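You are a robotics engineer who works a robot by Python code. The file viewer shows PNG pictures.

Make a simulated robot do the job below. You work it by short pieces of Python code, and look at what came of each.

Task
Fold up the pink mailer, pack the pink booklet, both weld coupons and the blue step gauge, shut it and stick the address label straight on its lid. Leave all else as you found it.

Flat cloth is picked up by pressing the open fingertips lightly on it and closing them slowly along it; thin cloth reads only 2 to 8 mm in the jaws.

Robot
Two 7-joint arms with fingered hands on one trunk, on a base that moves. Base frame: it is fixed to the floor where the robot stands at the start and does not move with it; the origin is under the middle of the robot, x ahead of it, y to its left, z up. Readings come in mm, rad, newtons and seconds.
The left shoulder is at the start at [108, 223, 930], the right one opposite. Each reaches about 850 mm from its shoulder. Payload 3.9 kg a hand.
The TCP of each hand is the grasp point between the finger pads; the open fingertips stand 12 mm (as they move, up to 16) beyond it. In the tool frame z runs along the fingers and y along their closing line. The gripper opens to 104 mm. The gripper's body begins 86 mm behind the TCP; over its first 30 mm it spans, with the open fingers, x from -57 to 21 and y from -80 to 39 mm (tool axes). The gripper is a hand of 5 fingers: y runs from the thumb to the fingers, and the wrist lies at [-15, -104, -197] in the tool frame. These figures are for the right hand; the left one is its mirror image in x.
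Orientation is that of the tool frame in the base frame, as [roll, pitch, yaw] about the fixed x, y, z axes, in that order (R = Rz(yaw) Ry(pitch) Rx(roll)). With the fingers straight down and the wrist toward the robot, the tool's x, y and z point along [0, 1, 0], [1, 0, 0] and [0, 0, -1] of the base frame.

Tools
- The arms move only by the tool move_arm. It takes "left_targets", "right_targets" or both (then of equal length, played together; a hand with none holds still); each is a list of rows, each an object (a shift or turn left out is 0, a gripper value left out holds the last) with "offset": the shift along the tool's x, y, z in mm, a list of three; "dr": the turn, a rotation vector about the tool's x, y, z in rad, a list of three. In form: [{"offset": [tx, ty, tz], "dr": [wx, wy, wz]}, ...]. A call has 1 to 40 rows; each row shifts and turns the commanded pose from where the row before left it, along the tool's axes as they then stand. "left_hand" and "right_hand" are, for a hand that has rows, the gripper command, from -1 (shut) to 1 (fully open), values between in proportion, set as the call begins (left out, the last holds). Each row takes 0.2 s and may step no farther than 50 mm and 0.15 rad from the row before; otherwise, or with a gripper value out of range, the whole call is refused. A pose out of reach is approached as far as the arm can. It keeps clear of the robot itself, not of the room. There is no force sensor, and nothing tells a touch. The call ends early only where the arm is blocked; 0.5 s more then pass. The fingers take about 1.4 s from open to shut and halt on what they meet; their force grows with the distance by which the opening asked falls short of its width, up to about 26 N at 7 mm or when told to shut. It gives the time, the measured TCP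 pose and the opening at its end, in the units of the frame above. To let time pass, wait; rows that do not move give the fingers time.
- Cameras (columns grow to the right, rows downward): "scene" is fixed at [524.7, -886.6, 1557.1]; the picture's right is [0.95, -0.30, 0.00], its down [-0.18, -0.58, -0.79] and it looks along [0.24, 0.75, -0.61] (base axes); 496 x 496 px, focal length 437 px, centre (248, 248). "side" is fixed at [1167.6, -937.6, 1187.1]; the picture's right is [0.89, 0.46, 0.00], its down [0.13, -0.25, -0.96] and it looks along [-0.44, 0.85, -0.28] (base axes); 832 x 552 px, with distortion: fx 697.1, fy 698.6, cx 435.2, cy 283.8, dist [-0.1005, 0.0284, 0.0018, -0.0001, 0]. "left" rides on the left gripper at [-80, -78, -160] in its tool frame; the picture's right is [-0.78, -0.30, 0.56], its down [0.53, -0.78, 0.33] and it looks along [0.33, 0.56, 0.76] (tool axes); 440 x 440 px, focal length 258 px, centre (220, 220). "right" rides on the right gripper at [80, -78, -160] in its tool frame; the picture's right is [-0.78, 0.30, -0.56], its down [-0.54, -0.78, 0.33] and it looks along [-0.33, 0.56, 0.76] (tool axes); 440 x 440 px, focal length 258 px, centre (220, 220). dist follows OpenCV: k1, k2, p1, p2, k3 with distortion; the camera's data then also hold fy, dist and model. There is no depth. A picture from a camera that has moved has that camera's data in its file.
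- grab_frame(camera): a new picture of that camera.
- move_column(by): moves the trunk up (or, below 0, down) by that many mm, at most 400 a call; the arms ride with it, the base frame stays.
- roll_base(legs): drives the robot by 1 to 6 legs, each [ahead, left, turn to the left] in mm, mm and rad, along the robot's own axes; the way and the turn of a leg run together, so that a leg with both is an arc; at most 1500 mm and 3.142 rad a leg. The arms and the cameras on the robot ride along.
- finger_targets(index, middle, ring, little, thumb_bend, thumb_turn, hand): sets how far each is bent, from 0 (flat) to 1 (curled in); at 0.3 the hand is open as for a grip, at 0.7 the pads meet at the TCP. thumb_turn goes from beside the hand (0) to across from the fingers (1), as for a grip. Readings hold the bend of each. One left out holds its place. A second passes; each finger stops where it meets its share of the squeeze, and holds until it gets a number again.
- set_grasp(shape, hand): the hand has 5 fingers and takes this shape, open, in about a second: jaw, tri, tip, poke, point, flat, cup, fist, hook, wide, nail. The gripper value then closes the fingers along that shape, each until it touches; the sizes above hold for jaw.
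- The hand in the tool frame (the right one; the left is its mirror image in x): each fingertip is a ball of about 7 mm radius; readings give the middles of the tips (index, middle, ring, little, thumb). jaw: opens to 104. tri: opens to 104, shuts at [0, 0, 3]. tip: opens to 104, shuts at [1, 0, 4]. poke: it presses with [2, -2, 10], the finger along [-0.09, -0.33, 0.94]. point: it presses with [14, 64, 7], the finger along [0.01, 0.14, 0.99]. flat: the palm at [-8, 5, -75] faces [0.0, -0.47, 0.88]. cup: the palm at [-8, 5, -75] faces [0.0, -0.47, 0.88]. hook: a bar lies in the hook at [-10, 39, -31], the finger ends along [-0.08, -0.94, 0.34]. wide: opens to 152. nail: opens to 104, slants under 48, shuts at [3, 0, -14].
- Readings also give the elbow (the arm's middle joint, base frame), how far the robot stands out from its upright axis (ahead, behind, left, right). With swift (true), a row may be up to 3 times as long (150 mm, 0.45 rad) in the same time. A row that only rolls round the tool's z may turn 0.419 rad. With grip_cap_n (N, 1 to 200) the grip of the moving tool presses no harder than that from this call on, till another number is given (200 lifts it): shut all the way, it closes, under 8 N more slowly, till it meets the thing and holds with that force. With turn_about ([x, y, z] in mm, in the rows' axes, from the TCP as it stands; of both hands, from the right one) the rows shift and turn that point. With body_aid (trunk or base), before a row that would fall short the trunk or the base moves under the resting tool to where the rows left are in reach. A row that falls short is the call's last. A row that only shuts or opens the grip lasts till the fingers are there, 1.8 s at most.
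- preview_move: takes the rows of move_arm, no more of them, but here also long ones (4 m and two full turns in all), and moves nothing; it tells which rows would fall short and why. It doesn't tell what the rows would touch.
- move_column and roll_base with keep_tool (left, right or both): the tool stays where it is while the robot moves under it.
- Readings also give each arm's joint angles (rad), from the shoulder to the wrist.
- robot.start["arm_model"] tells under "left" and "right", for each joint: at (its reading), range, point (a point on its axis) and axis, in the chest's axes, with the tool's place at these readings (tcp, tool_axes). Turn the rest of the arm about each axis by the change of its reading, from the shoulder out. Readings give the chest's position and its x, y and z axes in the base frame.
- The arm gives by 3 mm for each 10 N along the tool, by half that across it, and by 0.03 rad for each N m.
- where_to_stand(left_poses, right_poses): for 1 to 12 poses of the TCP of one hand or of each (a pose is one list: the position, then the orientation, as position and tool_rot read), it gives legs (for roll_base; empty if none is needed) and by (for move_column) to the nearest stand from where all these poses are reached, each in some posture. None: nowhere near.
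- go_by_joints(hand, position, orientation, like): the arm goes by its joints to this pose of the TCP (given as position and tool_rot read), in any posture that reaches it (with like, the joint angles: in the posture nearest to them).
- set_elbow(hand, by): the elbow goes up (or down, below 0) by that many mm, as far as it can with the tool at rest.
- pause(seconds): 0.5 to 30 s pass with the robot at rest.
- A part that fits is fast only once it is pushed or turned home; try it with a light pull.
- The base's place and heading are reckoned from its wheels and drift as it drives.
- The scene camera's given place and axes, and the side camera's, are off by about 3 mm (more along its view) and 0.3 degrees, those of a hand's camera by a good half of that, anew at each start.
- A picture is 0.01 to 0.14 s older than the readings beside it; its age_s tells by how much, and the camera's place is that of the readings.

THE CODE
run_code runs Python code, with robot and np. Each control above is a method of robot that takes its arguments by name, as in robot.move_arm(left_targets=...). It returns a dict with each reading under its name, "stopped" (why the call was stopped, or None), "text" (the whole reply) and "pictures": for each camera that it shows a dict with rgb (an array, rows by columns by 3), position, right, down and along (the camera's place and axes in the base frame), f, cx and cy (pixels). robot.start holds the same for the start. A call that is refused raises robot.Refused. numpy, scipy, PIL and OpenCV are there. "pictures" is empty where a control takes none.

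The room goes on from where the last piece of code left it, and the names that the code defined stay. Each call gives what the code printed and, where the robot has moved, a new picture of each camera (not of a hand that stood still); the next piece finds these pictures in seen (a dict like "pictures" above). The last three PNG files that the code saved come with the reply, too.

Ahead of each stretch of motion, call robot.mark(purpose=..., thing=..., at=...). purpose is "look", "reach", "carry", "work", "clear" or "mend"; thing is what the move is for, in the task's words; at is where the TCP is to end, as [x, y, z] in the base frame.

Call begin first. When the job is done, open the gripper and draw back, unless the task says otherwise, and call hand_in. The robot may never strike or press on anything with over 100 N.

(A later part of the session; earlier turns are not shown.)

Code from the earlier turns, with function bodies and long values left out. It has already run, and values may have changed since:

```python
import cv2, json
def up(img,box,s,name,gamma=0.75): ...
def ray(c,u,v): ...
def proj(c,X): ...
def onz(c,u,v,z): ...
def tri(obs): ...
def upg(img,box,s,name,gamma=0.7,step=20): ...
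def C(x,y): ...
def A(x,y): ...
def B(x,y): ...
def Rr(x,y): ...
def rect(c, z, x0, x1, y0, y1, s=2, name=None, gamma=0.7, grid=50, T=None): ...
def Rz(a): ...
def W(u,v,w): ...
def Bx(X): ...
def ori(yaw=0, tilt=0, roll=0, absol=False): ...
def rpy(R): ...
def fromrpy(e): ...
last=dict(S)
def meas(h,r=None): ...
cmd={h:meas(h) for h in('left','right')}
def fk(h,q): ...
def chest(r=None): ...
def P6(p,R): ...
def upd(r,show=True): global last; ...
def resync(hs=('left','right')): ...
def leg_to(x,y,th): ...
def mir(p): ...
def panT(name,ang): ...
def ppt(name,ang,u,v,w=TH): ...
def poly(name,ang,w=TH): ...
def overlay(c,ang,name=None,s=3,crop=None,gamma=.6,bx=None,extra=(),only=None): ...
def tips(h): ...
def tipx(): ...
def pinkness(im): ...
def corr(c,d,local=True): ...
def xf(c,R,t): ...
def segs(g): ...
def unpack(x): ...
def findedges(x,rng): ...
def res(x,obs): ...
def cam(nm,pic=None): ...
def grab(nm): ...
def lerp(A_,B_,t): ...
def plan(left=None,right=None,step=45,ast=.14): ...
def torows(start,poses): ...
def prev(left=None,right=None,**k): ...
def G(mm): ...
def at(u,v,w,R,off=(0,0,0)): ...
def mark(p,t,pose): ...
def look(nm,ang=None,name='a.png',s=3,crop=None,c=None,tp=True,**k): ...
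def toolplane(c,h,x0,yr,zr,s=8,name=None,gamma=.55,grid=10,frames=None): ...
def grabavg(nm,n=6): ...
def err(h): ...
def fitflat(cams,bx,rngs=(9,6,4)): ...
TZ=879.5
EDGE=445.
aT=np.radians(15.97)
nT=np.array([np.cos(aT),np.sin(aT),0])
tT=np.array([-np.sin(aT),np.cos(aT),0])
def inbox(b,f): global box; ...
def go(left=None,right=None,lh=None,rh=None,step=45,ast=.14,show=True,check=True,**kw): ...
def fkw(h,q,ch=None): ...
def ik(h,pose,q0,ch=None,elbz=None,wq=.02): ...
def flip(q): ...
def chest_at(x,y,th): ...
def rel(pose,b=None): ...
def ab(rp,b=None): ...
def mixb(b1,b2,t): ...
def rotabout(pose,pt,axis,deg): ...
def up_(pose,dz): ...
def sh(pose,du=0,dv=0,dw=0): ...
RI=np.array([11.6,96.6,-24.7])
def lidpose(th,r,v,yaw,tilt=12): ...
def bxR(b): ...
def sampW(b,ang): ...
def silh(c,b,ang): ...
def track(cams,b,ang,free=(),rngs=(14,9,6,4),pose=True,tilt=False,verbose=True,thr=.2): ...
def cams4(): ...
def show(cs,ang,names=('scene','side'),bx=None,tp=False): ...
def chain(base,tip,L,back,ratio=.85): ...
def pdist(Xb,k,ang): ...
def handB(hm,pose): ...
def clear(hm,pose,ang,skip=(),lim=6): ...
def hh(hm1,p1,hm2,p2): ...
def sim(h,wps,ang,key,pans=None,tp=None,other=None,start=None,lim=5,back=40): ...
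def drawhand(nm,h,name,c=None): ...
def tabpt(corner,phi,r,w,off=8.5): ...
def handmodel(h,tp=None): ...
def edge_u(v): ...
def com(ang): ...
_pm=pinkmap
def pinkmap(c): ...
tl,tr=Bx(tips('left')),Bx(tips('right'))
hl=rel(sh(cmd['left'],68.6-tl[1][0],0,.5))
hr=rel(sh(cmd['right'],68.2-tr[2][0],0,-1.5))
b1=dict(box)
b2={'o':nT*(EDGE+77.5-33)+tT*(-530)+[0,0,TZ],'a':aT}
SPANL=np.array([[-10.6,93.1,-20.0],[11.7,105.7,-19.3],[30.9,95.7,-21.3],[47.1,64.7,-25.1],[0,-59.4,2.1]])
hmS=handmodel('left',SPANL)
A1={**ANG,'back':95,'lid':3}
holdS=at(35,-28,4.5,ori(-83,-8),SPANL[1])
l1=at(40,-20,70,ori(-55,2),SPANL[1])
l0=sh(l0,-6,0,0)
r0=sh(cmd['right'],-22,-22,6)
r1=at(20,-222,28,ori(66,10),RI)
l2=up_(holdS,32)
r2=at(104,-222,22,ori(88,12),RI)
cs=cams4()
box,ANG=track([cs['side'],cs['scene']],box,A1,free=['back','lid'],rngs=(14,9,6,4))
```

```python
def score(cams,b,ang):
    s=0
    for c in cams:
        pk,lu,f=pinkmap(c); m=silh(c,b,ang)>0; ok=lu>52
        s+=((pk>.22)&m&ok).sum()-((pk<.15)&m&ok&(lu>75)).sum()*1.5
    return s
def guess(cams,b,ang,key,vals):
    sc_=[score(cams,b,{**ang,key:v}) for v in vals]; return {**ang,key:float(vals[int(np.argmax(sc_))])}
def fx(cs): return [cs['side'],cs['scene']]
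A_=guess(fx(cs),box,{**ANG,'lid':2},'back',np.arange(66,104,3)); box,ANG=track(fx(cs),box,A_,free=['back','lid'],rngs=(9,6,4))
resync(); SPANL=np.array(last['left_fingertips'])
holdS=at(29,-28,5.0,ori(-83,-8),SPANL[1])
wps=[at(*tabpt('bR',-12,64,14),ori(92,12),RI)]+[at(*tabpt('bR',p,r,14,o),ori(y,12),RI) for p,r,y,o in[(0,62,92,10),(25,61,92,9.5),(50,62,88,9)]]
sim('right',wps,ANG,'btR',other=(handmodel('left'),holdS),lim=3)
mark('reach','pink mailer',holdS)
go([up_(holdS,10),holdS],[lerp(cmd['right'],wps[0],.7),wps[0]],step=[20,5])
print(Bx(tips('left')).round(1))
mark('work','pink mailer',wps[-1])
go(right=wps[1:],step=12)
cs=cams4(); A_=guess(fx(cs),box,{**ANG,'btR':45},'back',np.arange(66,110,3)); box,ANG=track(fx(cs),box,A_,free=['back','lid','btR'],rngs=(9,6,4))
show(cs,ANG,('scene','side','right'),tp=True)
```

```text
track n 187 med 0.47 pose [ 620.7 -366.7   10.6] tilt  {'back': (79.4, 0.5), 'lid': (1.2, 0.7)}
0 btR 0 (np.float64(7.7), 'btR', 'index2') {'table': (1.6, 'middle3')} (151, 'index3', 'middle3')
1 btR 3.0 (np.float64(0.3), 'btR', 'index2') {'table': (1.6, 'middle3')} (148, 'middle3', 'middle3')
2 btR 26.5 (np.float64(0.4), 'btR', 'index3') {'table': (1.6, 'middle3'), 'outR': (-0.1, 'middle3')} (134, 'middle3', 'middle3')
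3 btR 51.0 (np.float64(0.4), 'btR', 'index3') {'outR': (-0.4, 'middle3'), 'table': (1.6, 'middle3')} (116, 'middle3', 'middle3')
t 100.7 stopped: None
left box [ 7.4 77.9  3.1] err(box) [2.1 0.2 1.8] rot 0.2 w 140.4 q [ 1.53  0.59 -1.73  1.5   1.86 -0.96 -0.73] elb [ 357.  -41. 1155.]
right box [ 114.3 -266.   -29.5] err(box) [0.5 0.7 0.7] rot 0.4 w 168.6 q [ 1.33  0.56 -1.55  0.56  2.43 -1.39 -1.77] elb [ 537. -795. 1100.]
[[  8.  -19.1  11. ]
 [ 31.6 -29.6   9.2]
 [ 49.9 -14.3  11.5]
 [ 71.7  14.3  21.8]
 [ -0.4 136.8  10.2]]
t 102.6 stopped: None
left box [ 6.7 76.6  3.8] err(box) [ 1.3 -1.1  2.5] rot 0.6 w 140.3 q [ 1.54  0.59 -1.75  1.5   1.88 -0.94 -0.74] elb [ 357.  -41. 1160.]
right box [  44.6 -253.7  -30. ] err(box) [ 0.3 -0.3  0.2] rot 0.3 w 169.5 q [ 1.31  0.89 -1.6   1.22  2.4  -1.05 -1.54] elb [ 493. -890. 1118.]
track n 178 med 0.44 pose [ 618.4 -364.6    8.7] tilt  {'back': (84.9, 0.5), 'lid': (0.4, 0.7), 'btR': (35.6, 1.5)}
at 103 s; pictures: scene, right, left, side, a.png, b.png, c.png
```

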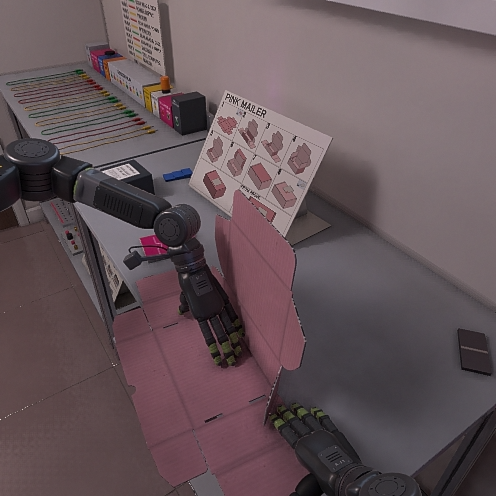

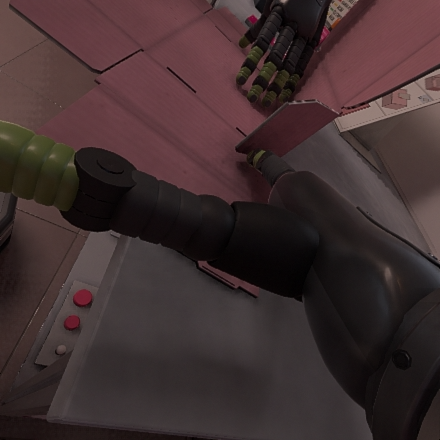

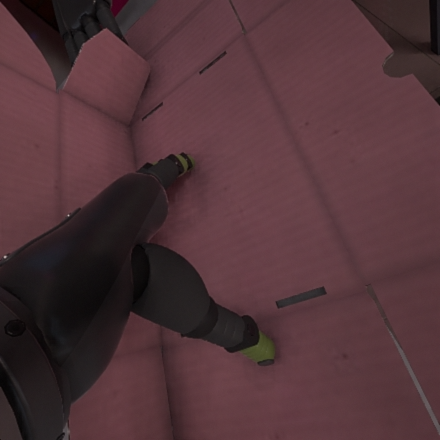

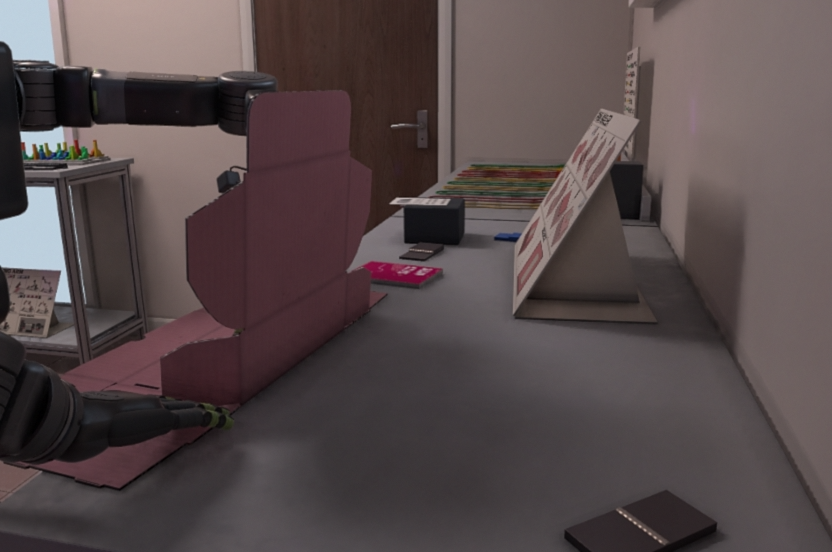

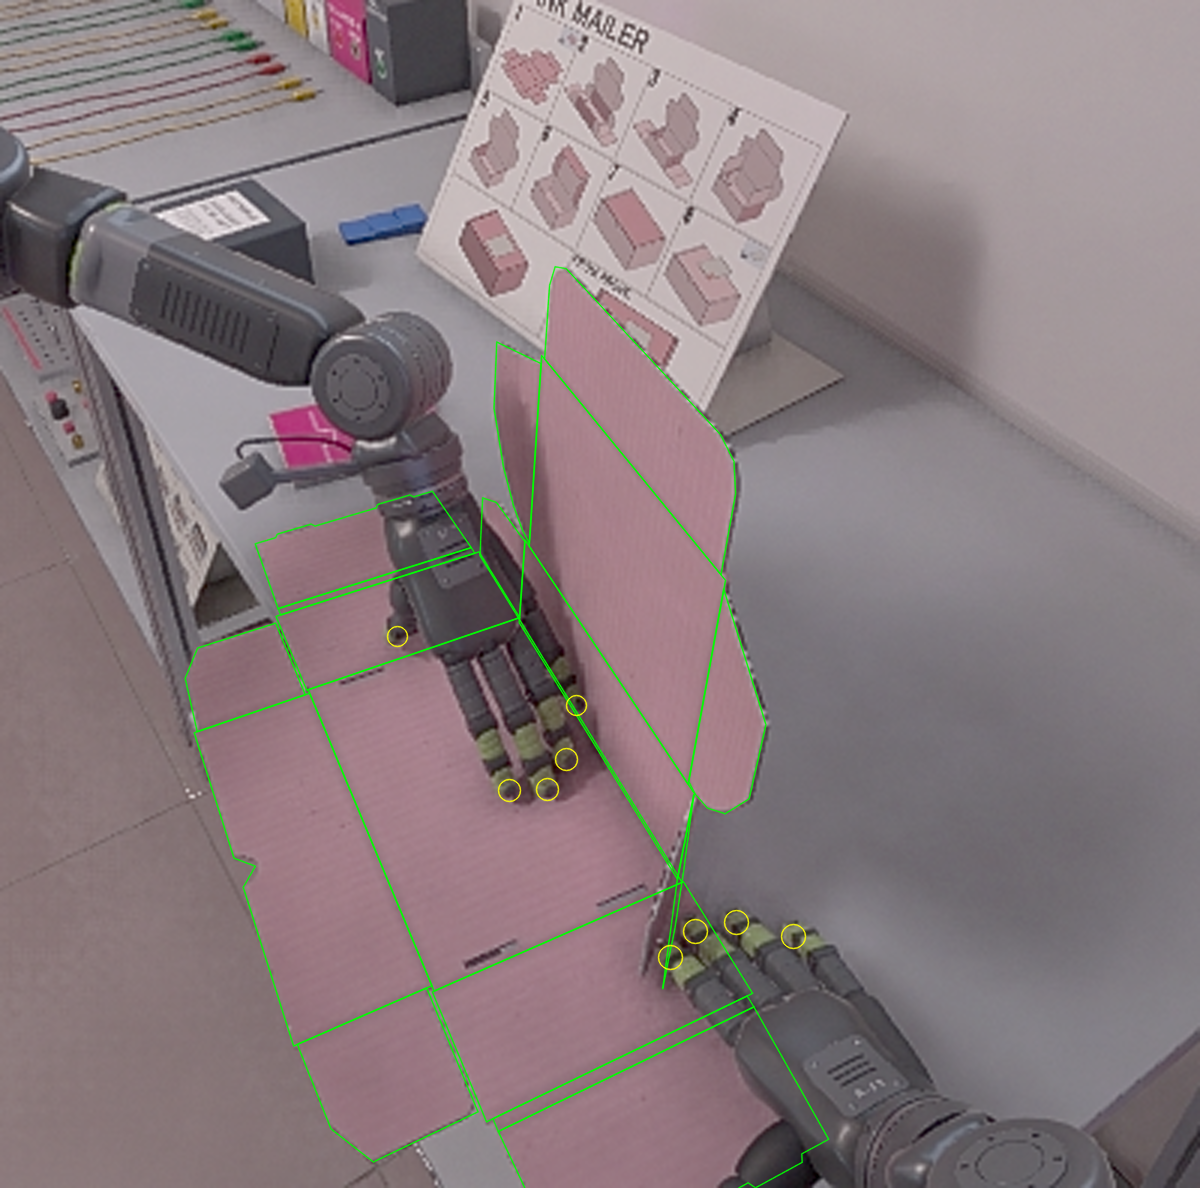

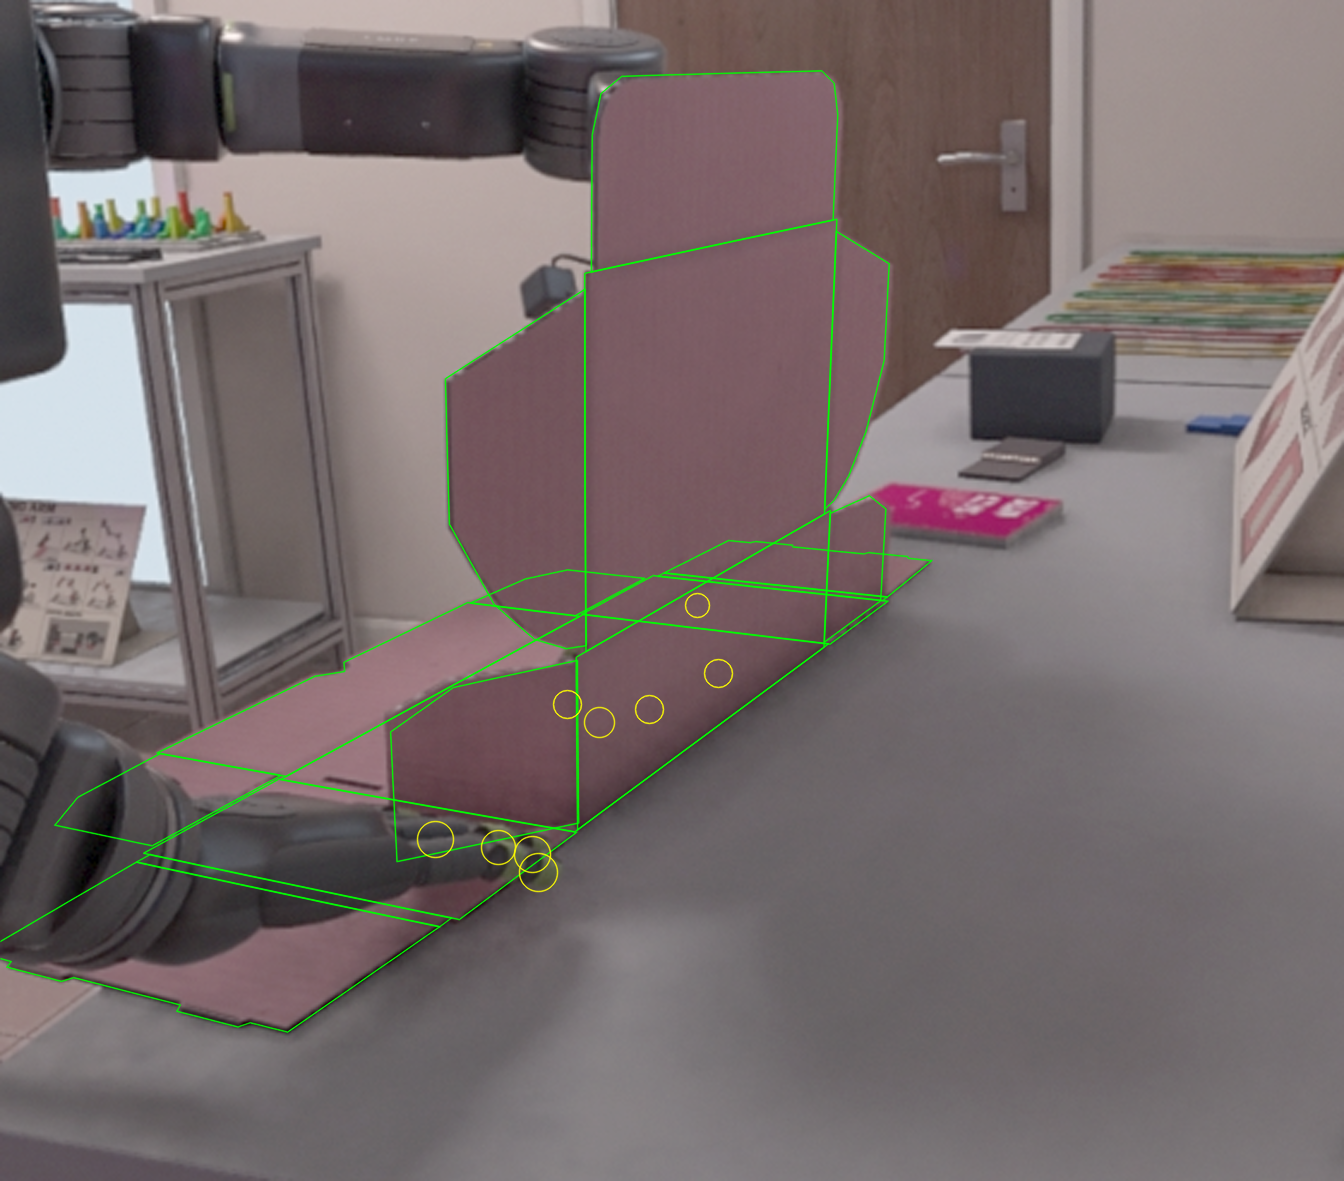

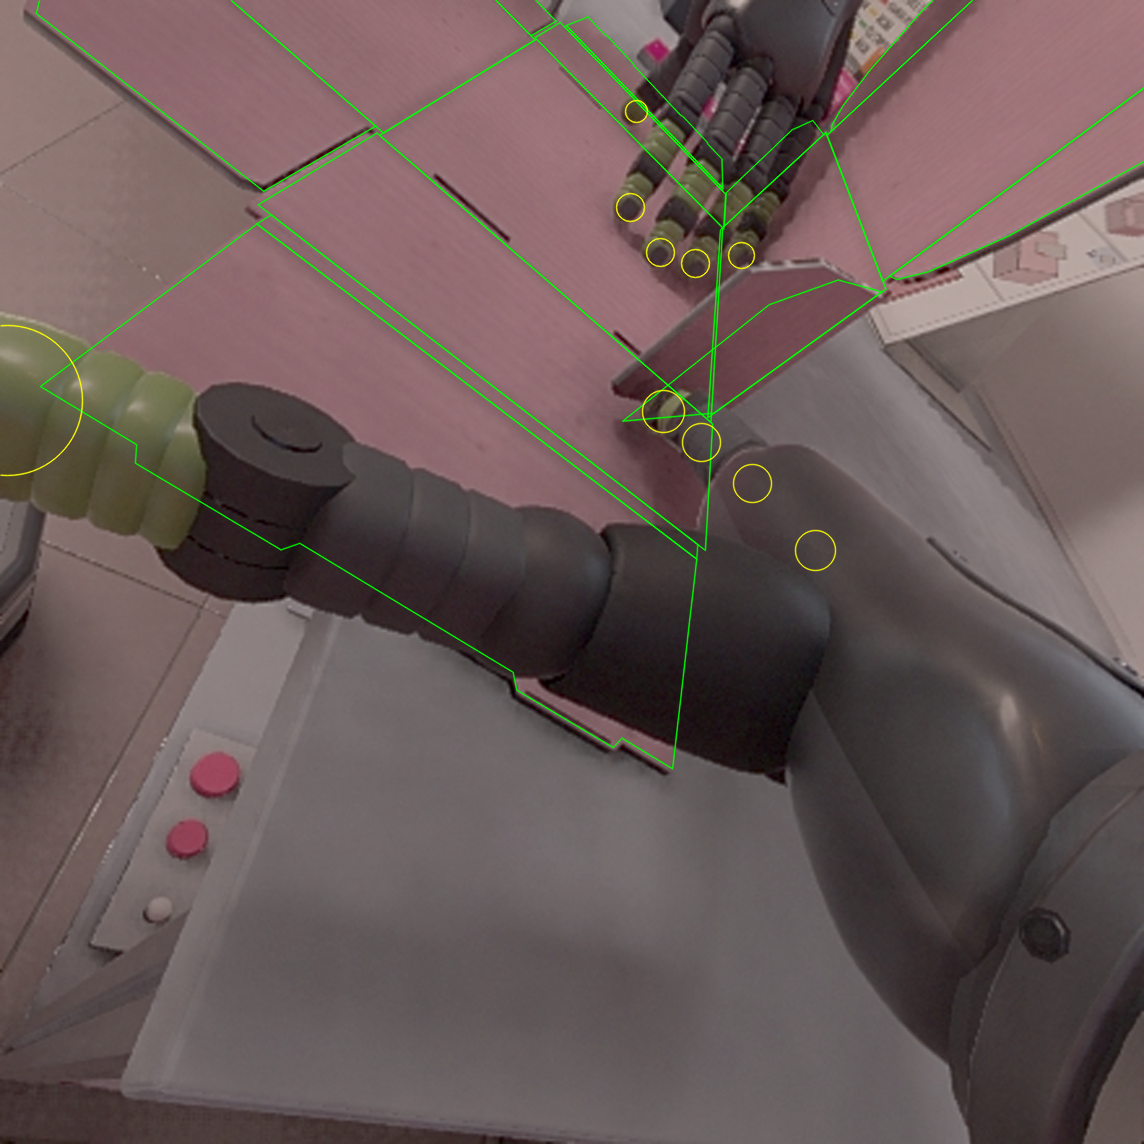

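```python
ANG['btR']=44
wps=[at(*tabpt('bR',p,r,17,o),ori(y,12),RI) for p,r,y,o in[(62,65,84,9),(80,69,77,10),(100,76,64,14),(118,78,53,17),(133,78,45,18)]]
hl=up_(cmd['left'],-2.5)
a_=sim('right',wps,ANG,'btR',other=(handmodel('left'),hl),lim=2)
mark('work','pink mailer',wps[-1])
go([hl]*5,wps,step=14)
cs=cams4(); A_=guess(fx(cs),box,{**ANG,'btR':130},'back',np.arange(66,110,3)); box,ANG=track(fx(cs),box,A_,free=['back','lid'],rngs=(9,6,4))
show(cs,ANG,('scene','left','right'),tp=True)
```

```text
0 btR 61.0 (np.float64(0.3), 'btR', 'index3') {'outR': (1.2, 'middle3')} (106, 'middle3', 'middle3')
1 btR 78.0 (np.float64(0.3), 'btR', 'index3') {} (92, 'middle3', 'middle3')
2 btR 96.5 (np.float64(0.3), 'btR', 'middle3') {} (76, 'middle3', 'middle3')
3 btR 114.5 (np.float64(0.4), 'btR', 'middle3') {} (59, 'middle3', 'middle3')
4 btR 131.0 (np.float64(0.0), 'btR', 'middle3') {} (41, 'index3', 'middle3')
t 105.9 stopped: None
left box [ 5.  74.  -0.3] err(box) [ 0.3 -1.4  0.9] rot 1.0 w 140.4 q [ 1.54  0.6  -1.75  1.5   1.88 -0.94 -0.74] elb [ 361.  -41. 1157.]
right box [ -49.6 -150.   -27.4] err(box) [-2.8 -1.7 -0.2] rot 0.6 w 168.9 q [ 1.19  1.04 -1.65  2.17  0.5  -0.64  0.86] elb [ 456. -931. 1103.]
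track n 232 med 0.55 pose [ 620.7 -364.1    8.7] tilt  {'back': (81.3, 0.5), 'lid': (1.0, 0.7)}
at 106 s; pictures: scene, right, side, a.png, b.png, c.png
```

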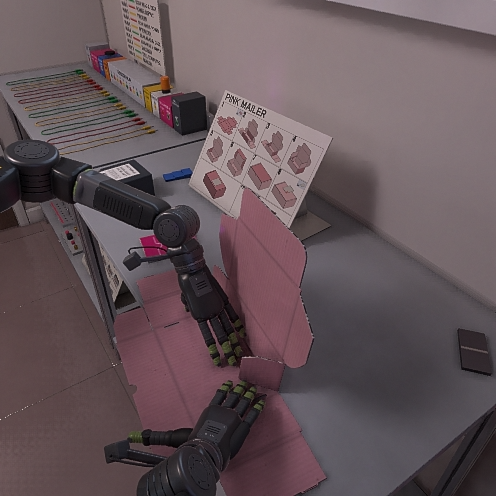

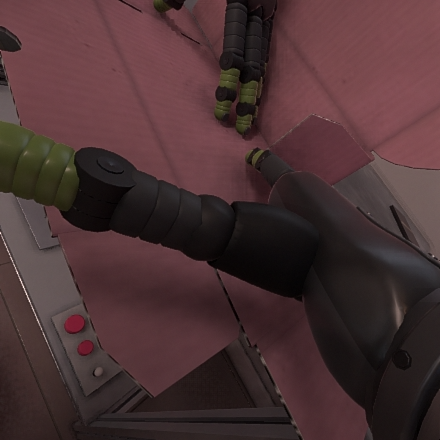

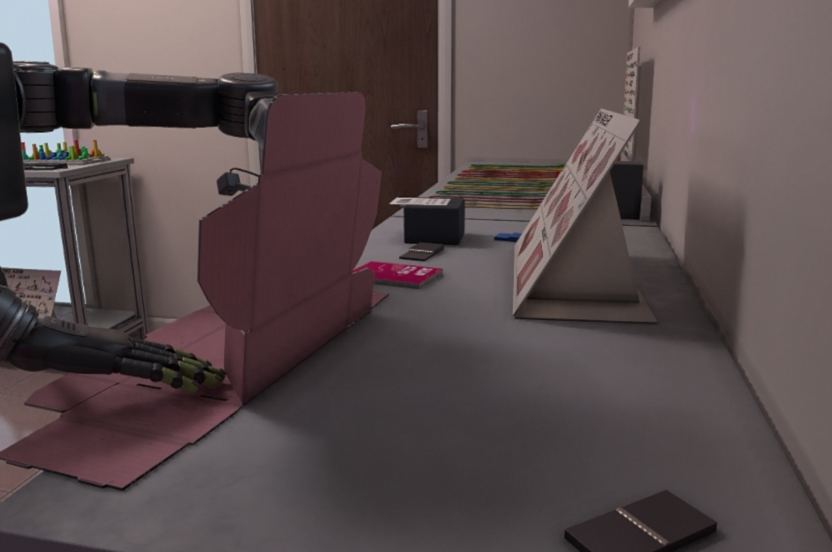

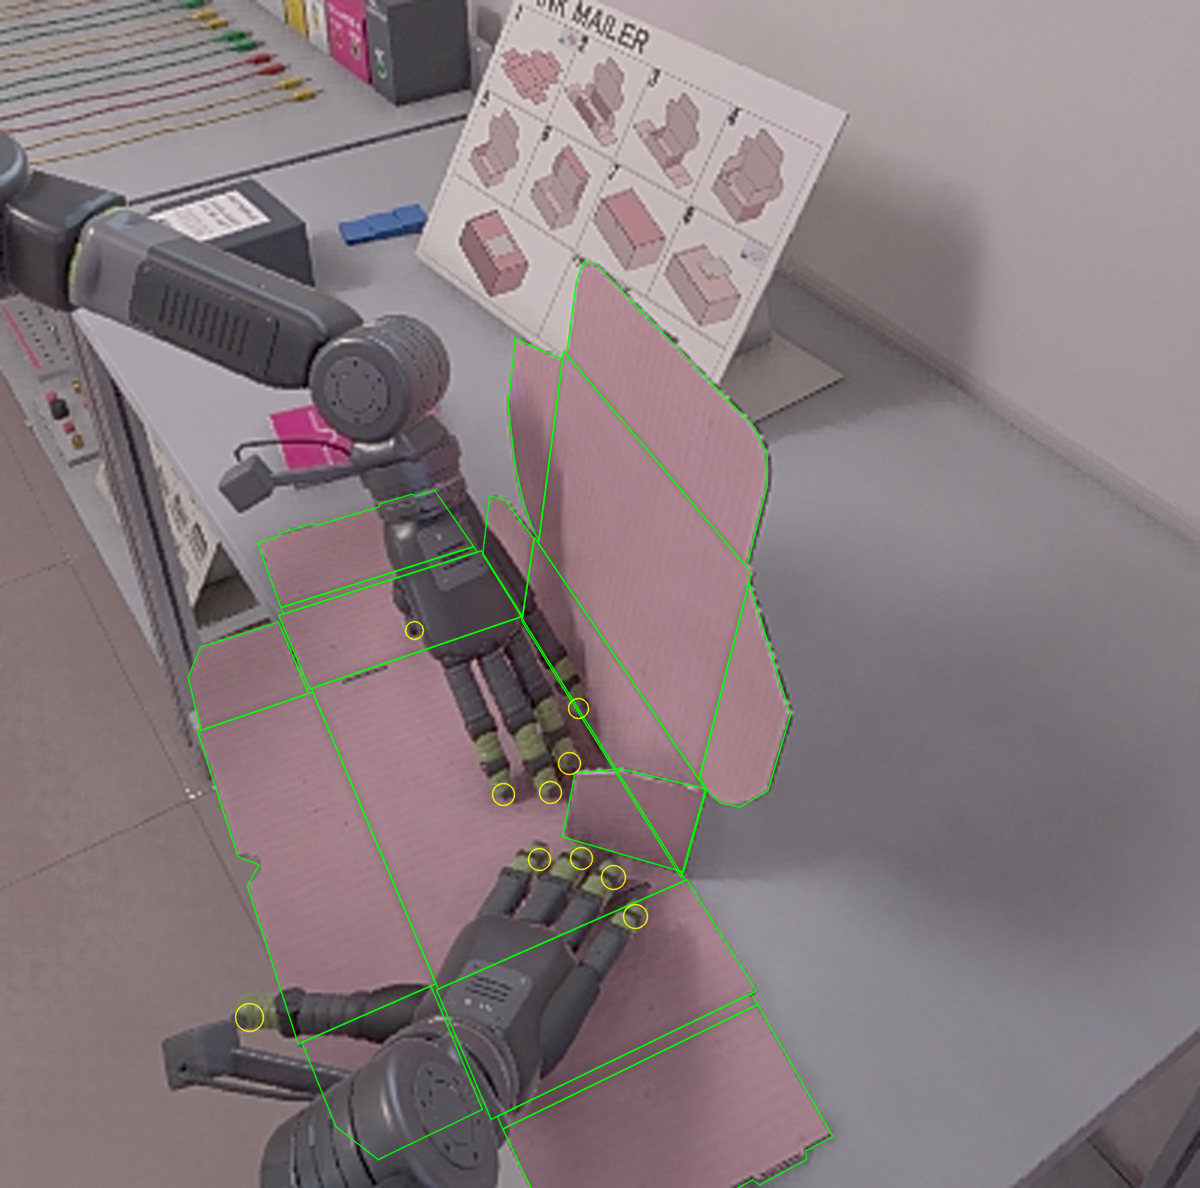

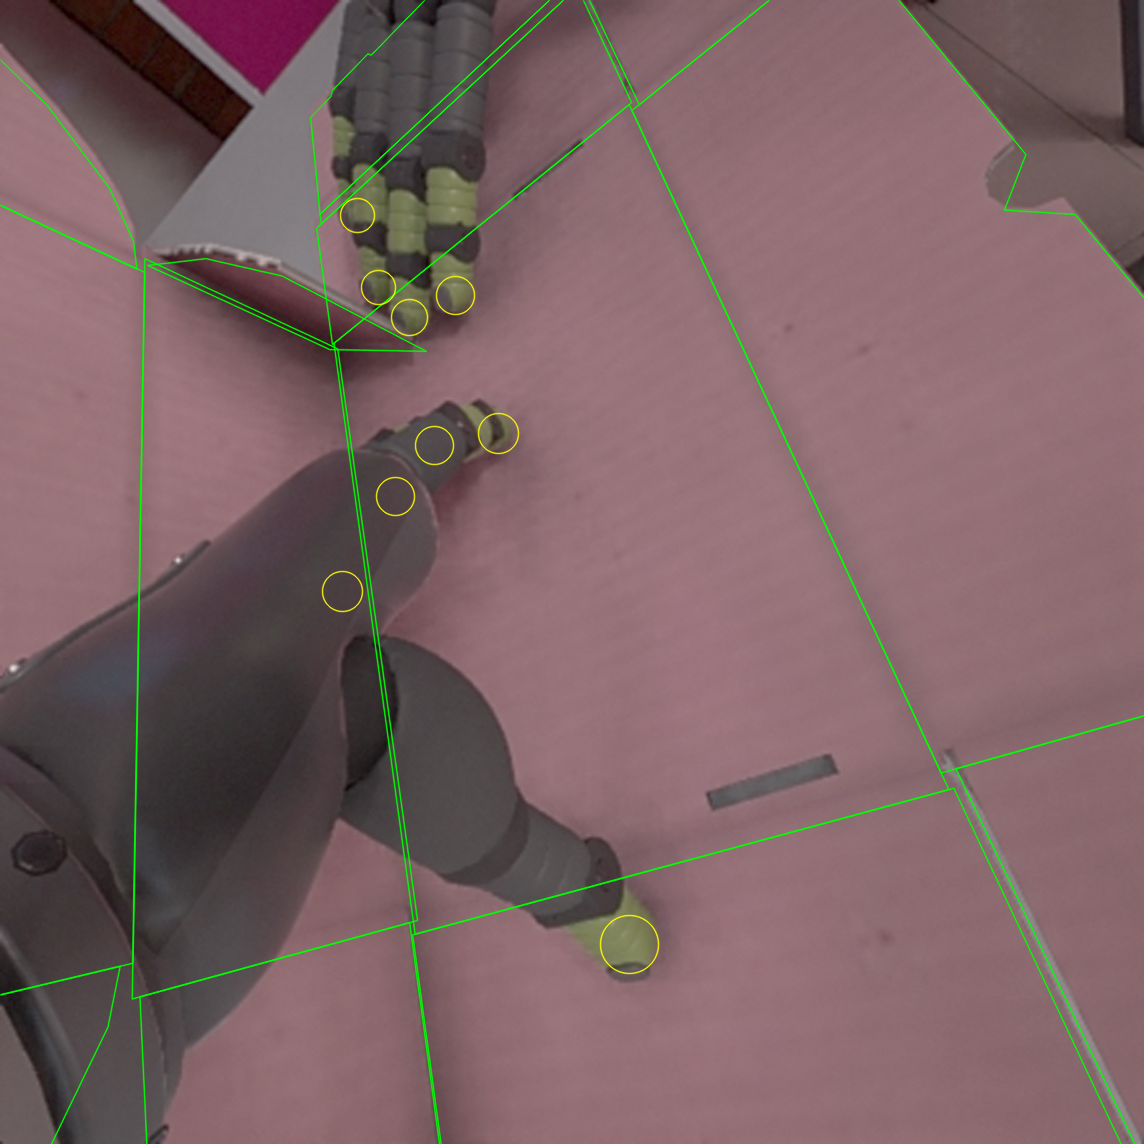

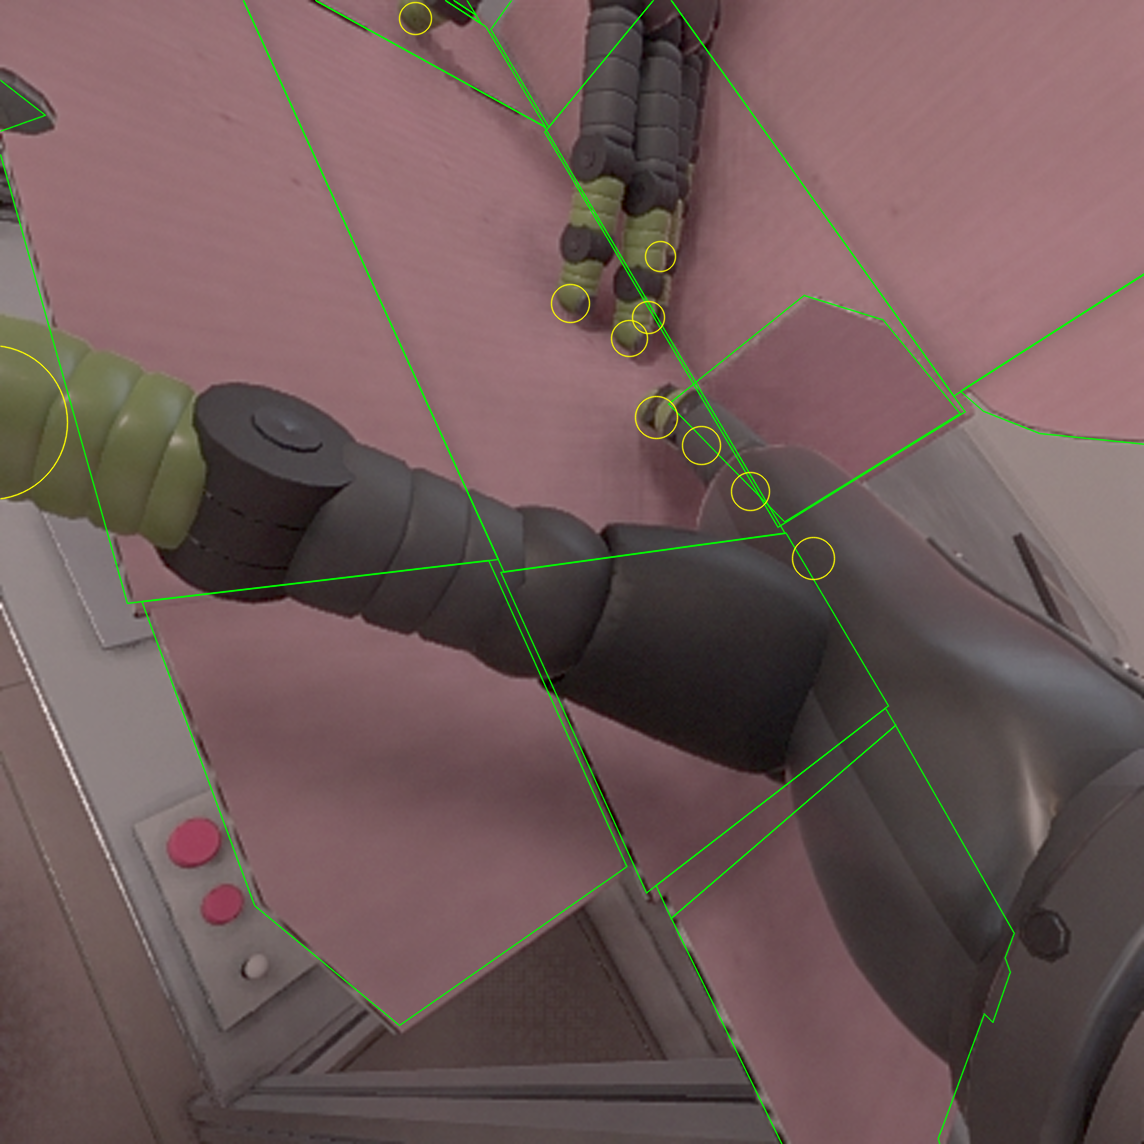

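```python
import inspect
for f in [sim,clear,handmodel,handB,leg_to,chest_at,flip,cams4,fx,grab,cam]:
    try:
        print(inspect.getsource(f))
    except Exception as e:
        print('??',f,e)
cs=cams4()
show(cs,ANG,('scene','side','right'),tp=True)
print({k:v for k,v in last.items() if k!='text'})
```

```text
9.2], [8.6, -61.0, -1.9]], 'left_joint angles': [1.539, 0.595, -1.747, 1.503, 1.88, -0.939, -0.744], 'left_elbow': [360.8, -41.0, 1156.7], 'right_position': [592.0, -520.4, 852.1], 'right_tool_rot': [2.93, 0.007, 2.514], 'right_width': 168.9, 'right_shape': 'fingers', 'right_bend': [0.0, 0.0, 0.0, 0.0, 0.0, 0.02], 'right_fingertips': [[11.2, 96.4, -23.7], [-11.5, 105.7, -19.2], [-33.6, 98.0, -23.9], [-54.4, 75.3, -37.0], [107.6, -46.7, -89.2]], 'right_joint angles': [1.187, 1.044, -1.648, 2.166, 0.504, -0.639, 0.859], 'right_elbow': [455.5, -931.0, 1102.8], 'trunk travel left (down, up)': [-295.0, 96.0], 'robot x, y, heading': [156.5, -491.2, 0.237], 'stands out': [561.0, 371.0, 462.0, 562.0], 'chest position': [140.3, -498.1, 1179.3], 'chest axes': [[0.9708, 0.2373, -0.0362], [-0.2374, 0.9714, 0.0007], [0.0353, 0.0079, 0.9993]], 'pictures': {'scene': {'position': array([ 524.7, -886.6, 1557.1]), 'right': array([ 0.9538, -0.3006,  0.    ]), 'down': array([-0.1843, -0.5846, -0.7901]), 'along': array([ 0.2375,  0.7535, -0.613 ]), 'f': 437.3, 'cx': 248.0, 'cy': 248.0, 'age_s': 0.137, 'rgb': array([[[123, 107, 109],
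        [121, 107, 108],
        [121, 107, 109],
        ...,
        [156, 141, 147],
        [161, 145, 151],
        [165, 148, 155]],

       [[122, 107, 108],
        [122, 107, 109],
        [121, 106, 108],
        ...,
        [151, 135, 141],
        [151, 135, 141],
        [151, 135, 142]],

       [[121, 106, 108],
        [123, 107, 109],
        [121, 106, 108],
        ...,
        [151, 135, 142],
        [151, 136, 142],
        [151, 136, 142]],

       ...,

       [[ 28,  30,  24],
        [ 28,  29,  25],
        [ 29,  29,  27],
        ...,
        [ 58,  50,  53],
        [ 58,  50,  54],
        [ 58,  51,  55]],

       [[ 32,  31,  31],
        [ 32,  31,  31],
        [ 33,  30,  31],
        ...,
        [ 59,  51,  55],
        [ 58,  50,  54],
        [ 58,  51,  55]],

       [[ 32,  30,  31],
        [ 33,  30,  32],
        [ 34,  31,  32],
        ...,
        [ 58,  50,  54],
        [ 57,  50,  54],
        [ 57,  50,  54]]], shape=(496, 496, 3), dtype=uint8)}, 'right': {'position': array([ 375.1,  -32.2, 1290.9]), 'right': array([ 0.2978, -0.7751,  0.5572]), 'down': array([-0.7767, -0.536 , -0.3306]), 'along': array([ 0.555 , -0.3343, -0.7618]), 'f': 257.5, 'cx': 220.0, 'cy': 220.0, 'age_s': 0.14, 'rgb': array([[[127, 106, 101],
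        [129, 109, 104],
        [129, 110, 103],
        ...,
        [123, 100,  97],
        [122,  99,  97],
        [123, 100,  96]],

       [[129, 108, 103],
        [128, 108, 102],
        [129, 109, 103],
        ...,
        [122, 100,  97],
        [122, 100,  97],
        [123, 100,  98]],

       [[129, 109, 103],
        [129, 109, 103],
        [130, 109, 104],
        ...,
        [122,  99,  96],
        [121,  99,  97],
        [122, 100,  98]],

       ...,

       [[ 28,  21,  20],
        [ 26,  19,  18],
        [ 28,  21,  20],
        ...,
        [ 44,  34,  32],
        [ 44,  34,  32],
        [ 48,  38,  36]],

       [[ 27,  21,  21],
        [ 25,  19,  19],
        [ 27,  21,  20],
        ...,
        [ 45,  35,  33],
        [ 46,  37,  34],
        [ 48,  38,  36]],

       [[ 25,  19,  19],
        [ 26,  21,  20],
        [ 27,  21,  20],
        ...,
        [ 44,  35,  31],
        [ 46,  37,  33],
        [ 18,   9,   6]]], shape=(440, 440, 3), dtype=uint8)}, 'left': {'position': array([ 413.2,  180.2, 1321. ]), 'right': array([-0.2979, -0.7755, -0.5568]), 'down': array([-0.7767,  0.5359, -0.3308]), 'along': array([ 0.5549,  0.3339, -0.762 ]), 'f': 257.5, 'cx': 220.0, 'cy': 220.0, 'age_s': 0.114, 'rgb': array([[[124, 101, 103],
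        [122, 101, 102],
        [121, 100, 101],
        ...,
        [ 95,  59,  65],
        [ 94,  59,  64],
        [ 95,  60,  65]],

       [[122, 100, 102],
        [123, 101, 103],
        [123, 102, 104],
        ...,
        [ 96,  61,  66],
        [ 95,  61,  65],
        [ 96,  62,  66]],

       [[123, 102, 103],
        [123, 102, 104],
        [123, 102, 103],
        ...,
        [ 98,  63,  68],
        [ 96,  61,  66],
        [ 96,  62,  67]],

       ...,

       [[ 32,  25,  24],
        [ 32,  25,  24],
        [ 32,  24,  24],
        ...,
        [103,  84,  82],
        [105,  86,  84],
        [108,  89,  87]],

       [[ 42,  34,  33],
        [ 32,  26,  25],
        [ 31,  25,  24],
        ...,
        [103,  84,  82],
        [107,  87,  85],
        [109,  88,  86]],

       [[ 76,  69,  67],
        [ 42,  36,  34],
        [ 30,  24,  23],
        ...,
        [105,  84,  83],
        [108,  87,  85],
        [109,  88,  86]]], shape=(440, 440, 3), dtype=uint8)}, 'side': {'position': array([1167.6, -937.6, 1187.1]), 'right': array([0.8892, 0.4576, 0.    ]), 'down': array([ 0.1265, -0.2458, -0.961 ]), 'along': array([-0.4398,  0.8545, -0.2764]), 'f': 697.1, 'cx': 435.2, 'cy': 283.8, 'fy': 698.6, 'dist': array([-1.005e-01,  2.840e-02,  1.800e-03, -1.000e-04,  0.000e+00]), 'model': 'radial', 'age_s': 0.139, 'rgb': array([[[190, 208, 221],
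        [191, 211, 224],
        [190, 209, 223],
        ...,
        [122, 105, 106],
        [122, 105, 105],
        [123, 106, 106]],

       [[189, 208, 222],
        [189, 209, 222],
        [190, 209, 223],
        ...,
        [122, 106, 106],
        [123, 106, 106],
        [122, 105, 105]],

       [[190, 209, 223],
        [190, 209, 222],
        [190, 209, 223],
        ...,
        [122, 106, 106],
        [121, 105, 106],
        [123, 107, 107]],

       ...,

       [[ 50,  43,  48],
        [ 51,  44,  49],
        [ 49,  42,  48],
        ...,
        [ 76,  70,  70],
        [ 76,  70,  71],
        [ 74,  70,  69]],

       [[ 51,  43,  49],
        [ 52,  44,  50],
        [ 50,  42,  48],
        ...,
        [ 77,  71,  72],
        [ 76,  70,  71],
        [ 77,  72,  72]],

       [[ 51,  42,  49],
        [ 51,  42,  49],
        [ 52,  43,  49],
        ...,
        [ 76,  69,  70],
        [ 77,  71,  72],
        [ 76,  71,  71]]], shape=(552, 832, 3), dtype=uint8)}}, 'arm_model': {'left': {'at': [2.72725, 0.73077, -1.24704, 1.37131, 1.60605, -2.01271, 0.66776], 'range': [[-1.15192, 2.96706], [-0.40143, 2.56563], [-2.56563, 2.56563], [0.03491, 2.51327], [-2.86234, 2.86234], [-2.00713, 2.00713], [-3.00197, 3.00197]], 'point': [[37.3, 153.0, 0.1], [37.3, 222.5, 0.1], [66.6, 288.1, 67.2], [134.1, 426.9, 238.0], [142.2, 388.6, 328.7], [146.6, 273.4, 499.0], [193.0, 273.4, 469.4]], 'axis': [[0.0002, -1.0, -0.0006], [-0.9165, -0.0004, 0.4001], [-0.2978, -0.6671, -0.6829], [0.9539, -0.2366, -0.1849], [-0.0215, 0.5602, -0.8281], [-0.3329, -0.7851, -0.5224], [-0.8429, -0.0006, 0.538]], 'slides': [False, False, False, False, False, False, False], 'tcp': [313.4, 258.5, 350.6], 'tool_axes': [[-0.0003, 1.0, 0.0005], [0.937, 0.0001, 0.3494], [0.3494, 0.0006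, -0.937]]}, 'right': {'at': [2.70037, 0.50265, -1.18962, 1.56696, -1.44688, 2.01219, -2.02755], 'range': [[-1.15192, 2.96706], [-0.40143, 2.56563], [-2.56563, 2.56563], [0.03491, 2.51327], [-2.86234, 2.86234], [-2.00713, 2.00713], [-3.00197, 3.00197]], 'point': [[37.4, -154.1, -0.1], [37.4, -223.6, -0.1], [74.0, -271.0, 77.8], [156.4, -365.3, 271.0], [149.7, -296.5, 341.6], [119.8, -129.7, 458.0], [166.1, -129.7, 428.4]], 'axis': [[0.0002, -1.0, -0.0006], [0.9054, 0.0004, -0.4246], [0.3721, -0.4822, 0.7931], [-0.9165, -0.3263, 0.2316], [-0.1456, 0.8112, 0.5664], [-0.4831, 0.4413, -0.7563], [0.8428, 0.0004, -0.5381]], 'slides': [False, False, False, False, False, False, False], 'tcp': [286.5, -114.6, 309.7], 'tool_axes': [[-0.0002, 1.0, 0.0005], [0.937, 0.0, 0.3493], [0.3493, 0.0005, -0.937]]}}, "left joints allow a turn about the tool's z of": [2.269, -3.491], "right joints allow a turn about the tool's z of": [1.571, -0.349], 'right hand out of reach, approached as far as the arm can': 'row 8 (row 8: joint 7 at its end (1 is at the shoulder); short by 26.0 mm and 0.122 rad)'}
at 106 s; pictures: a.png, b.png, c.png
```

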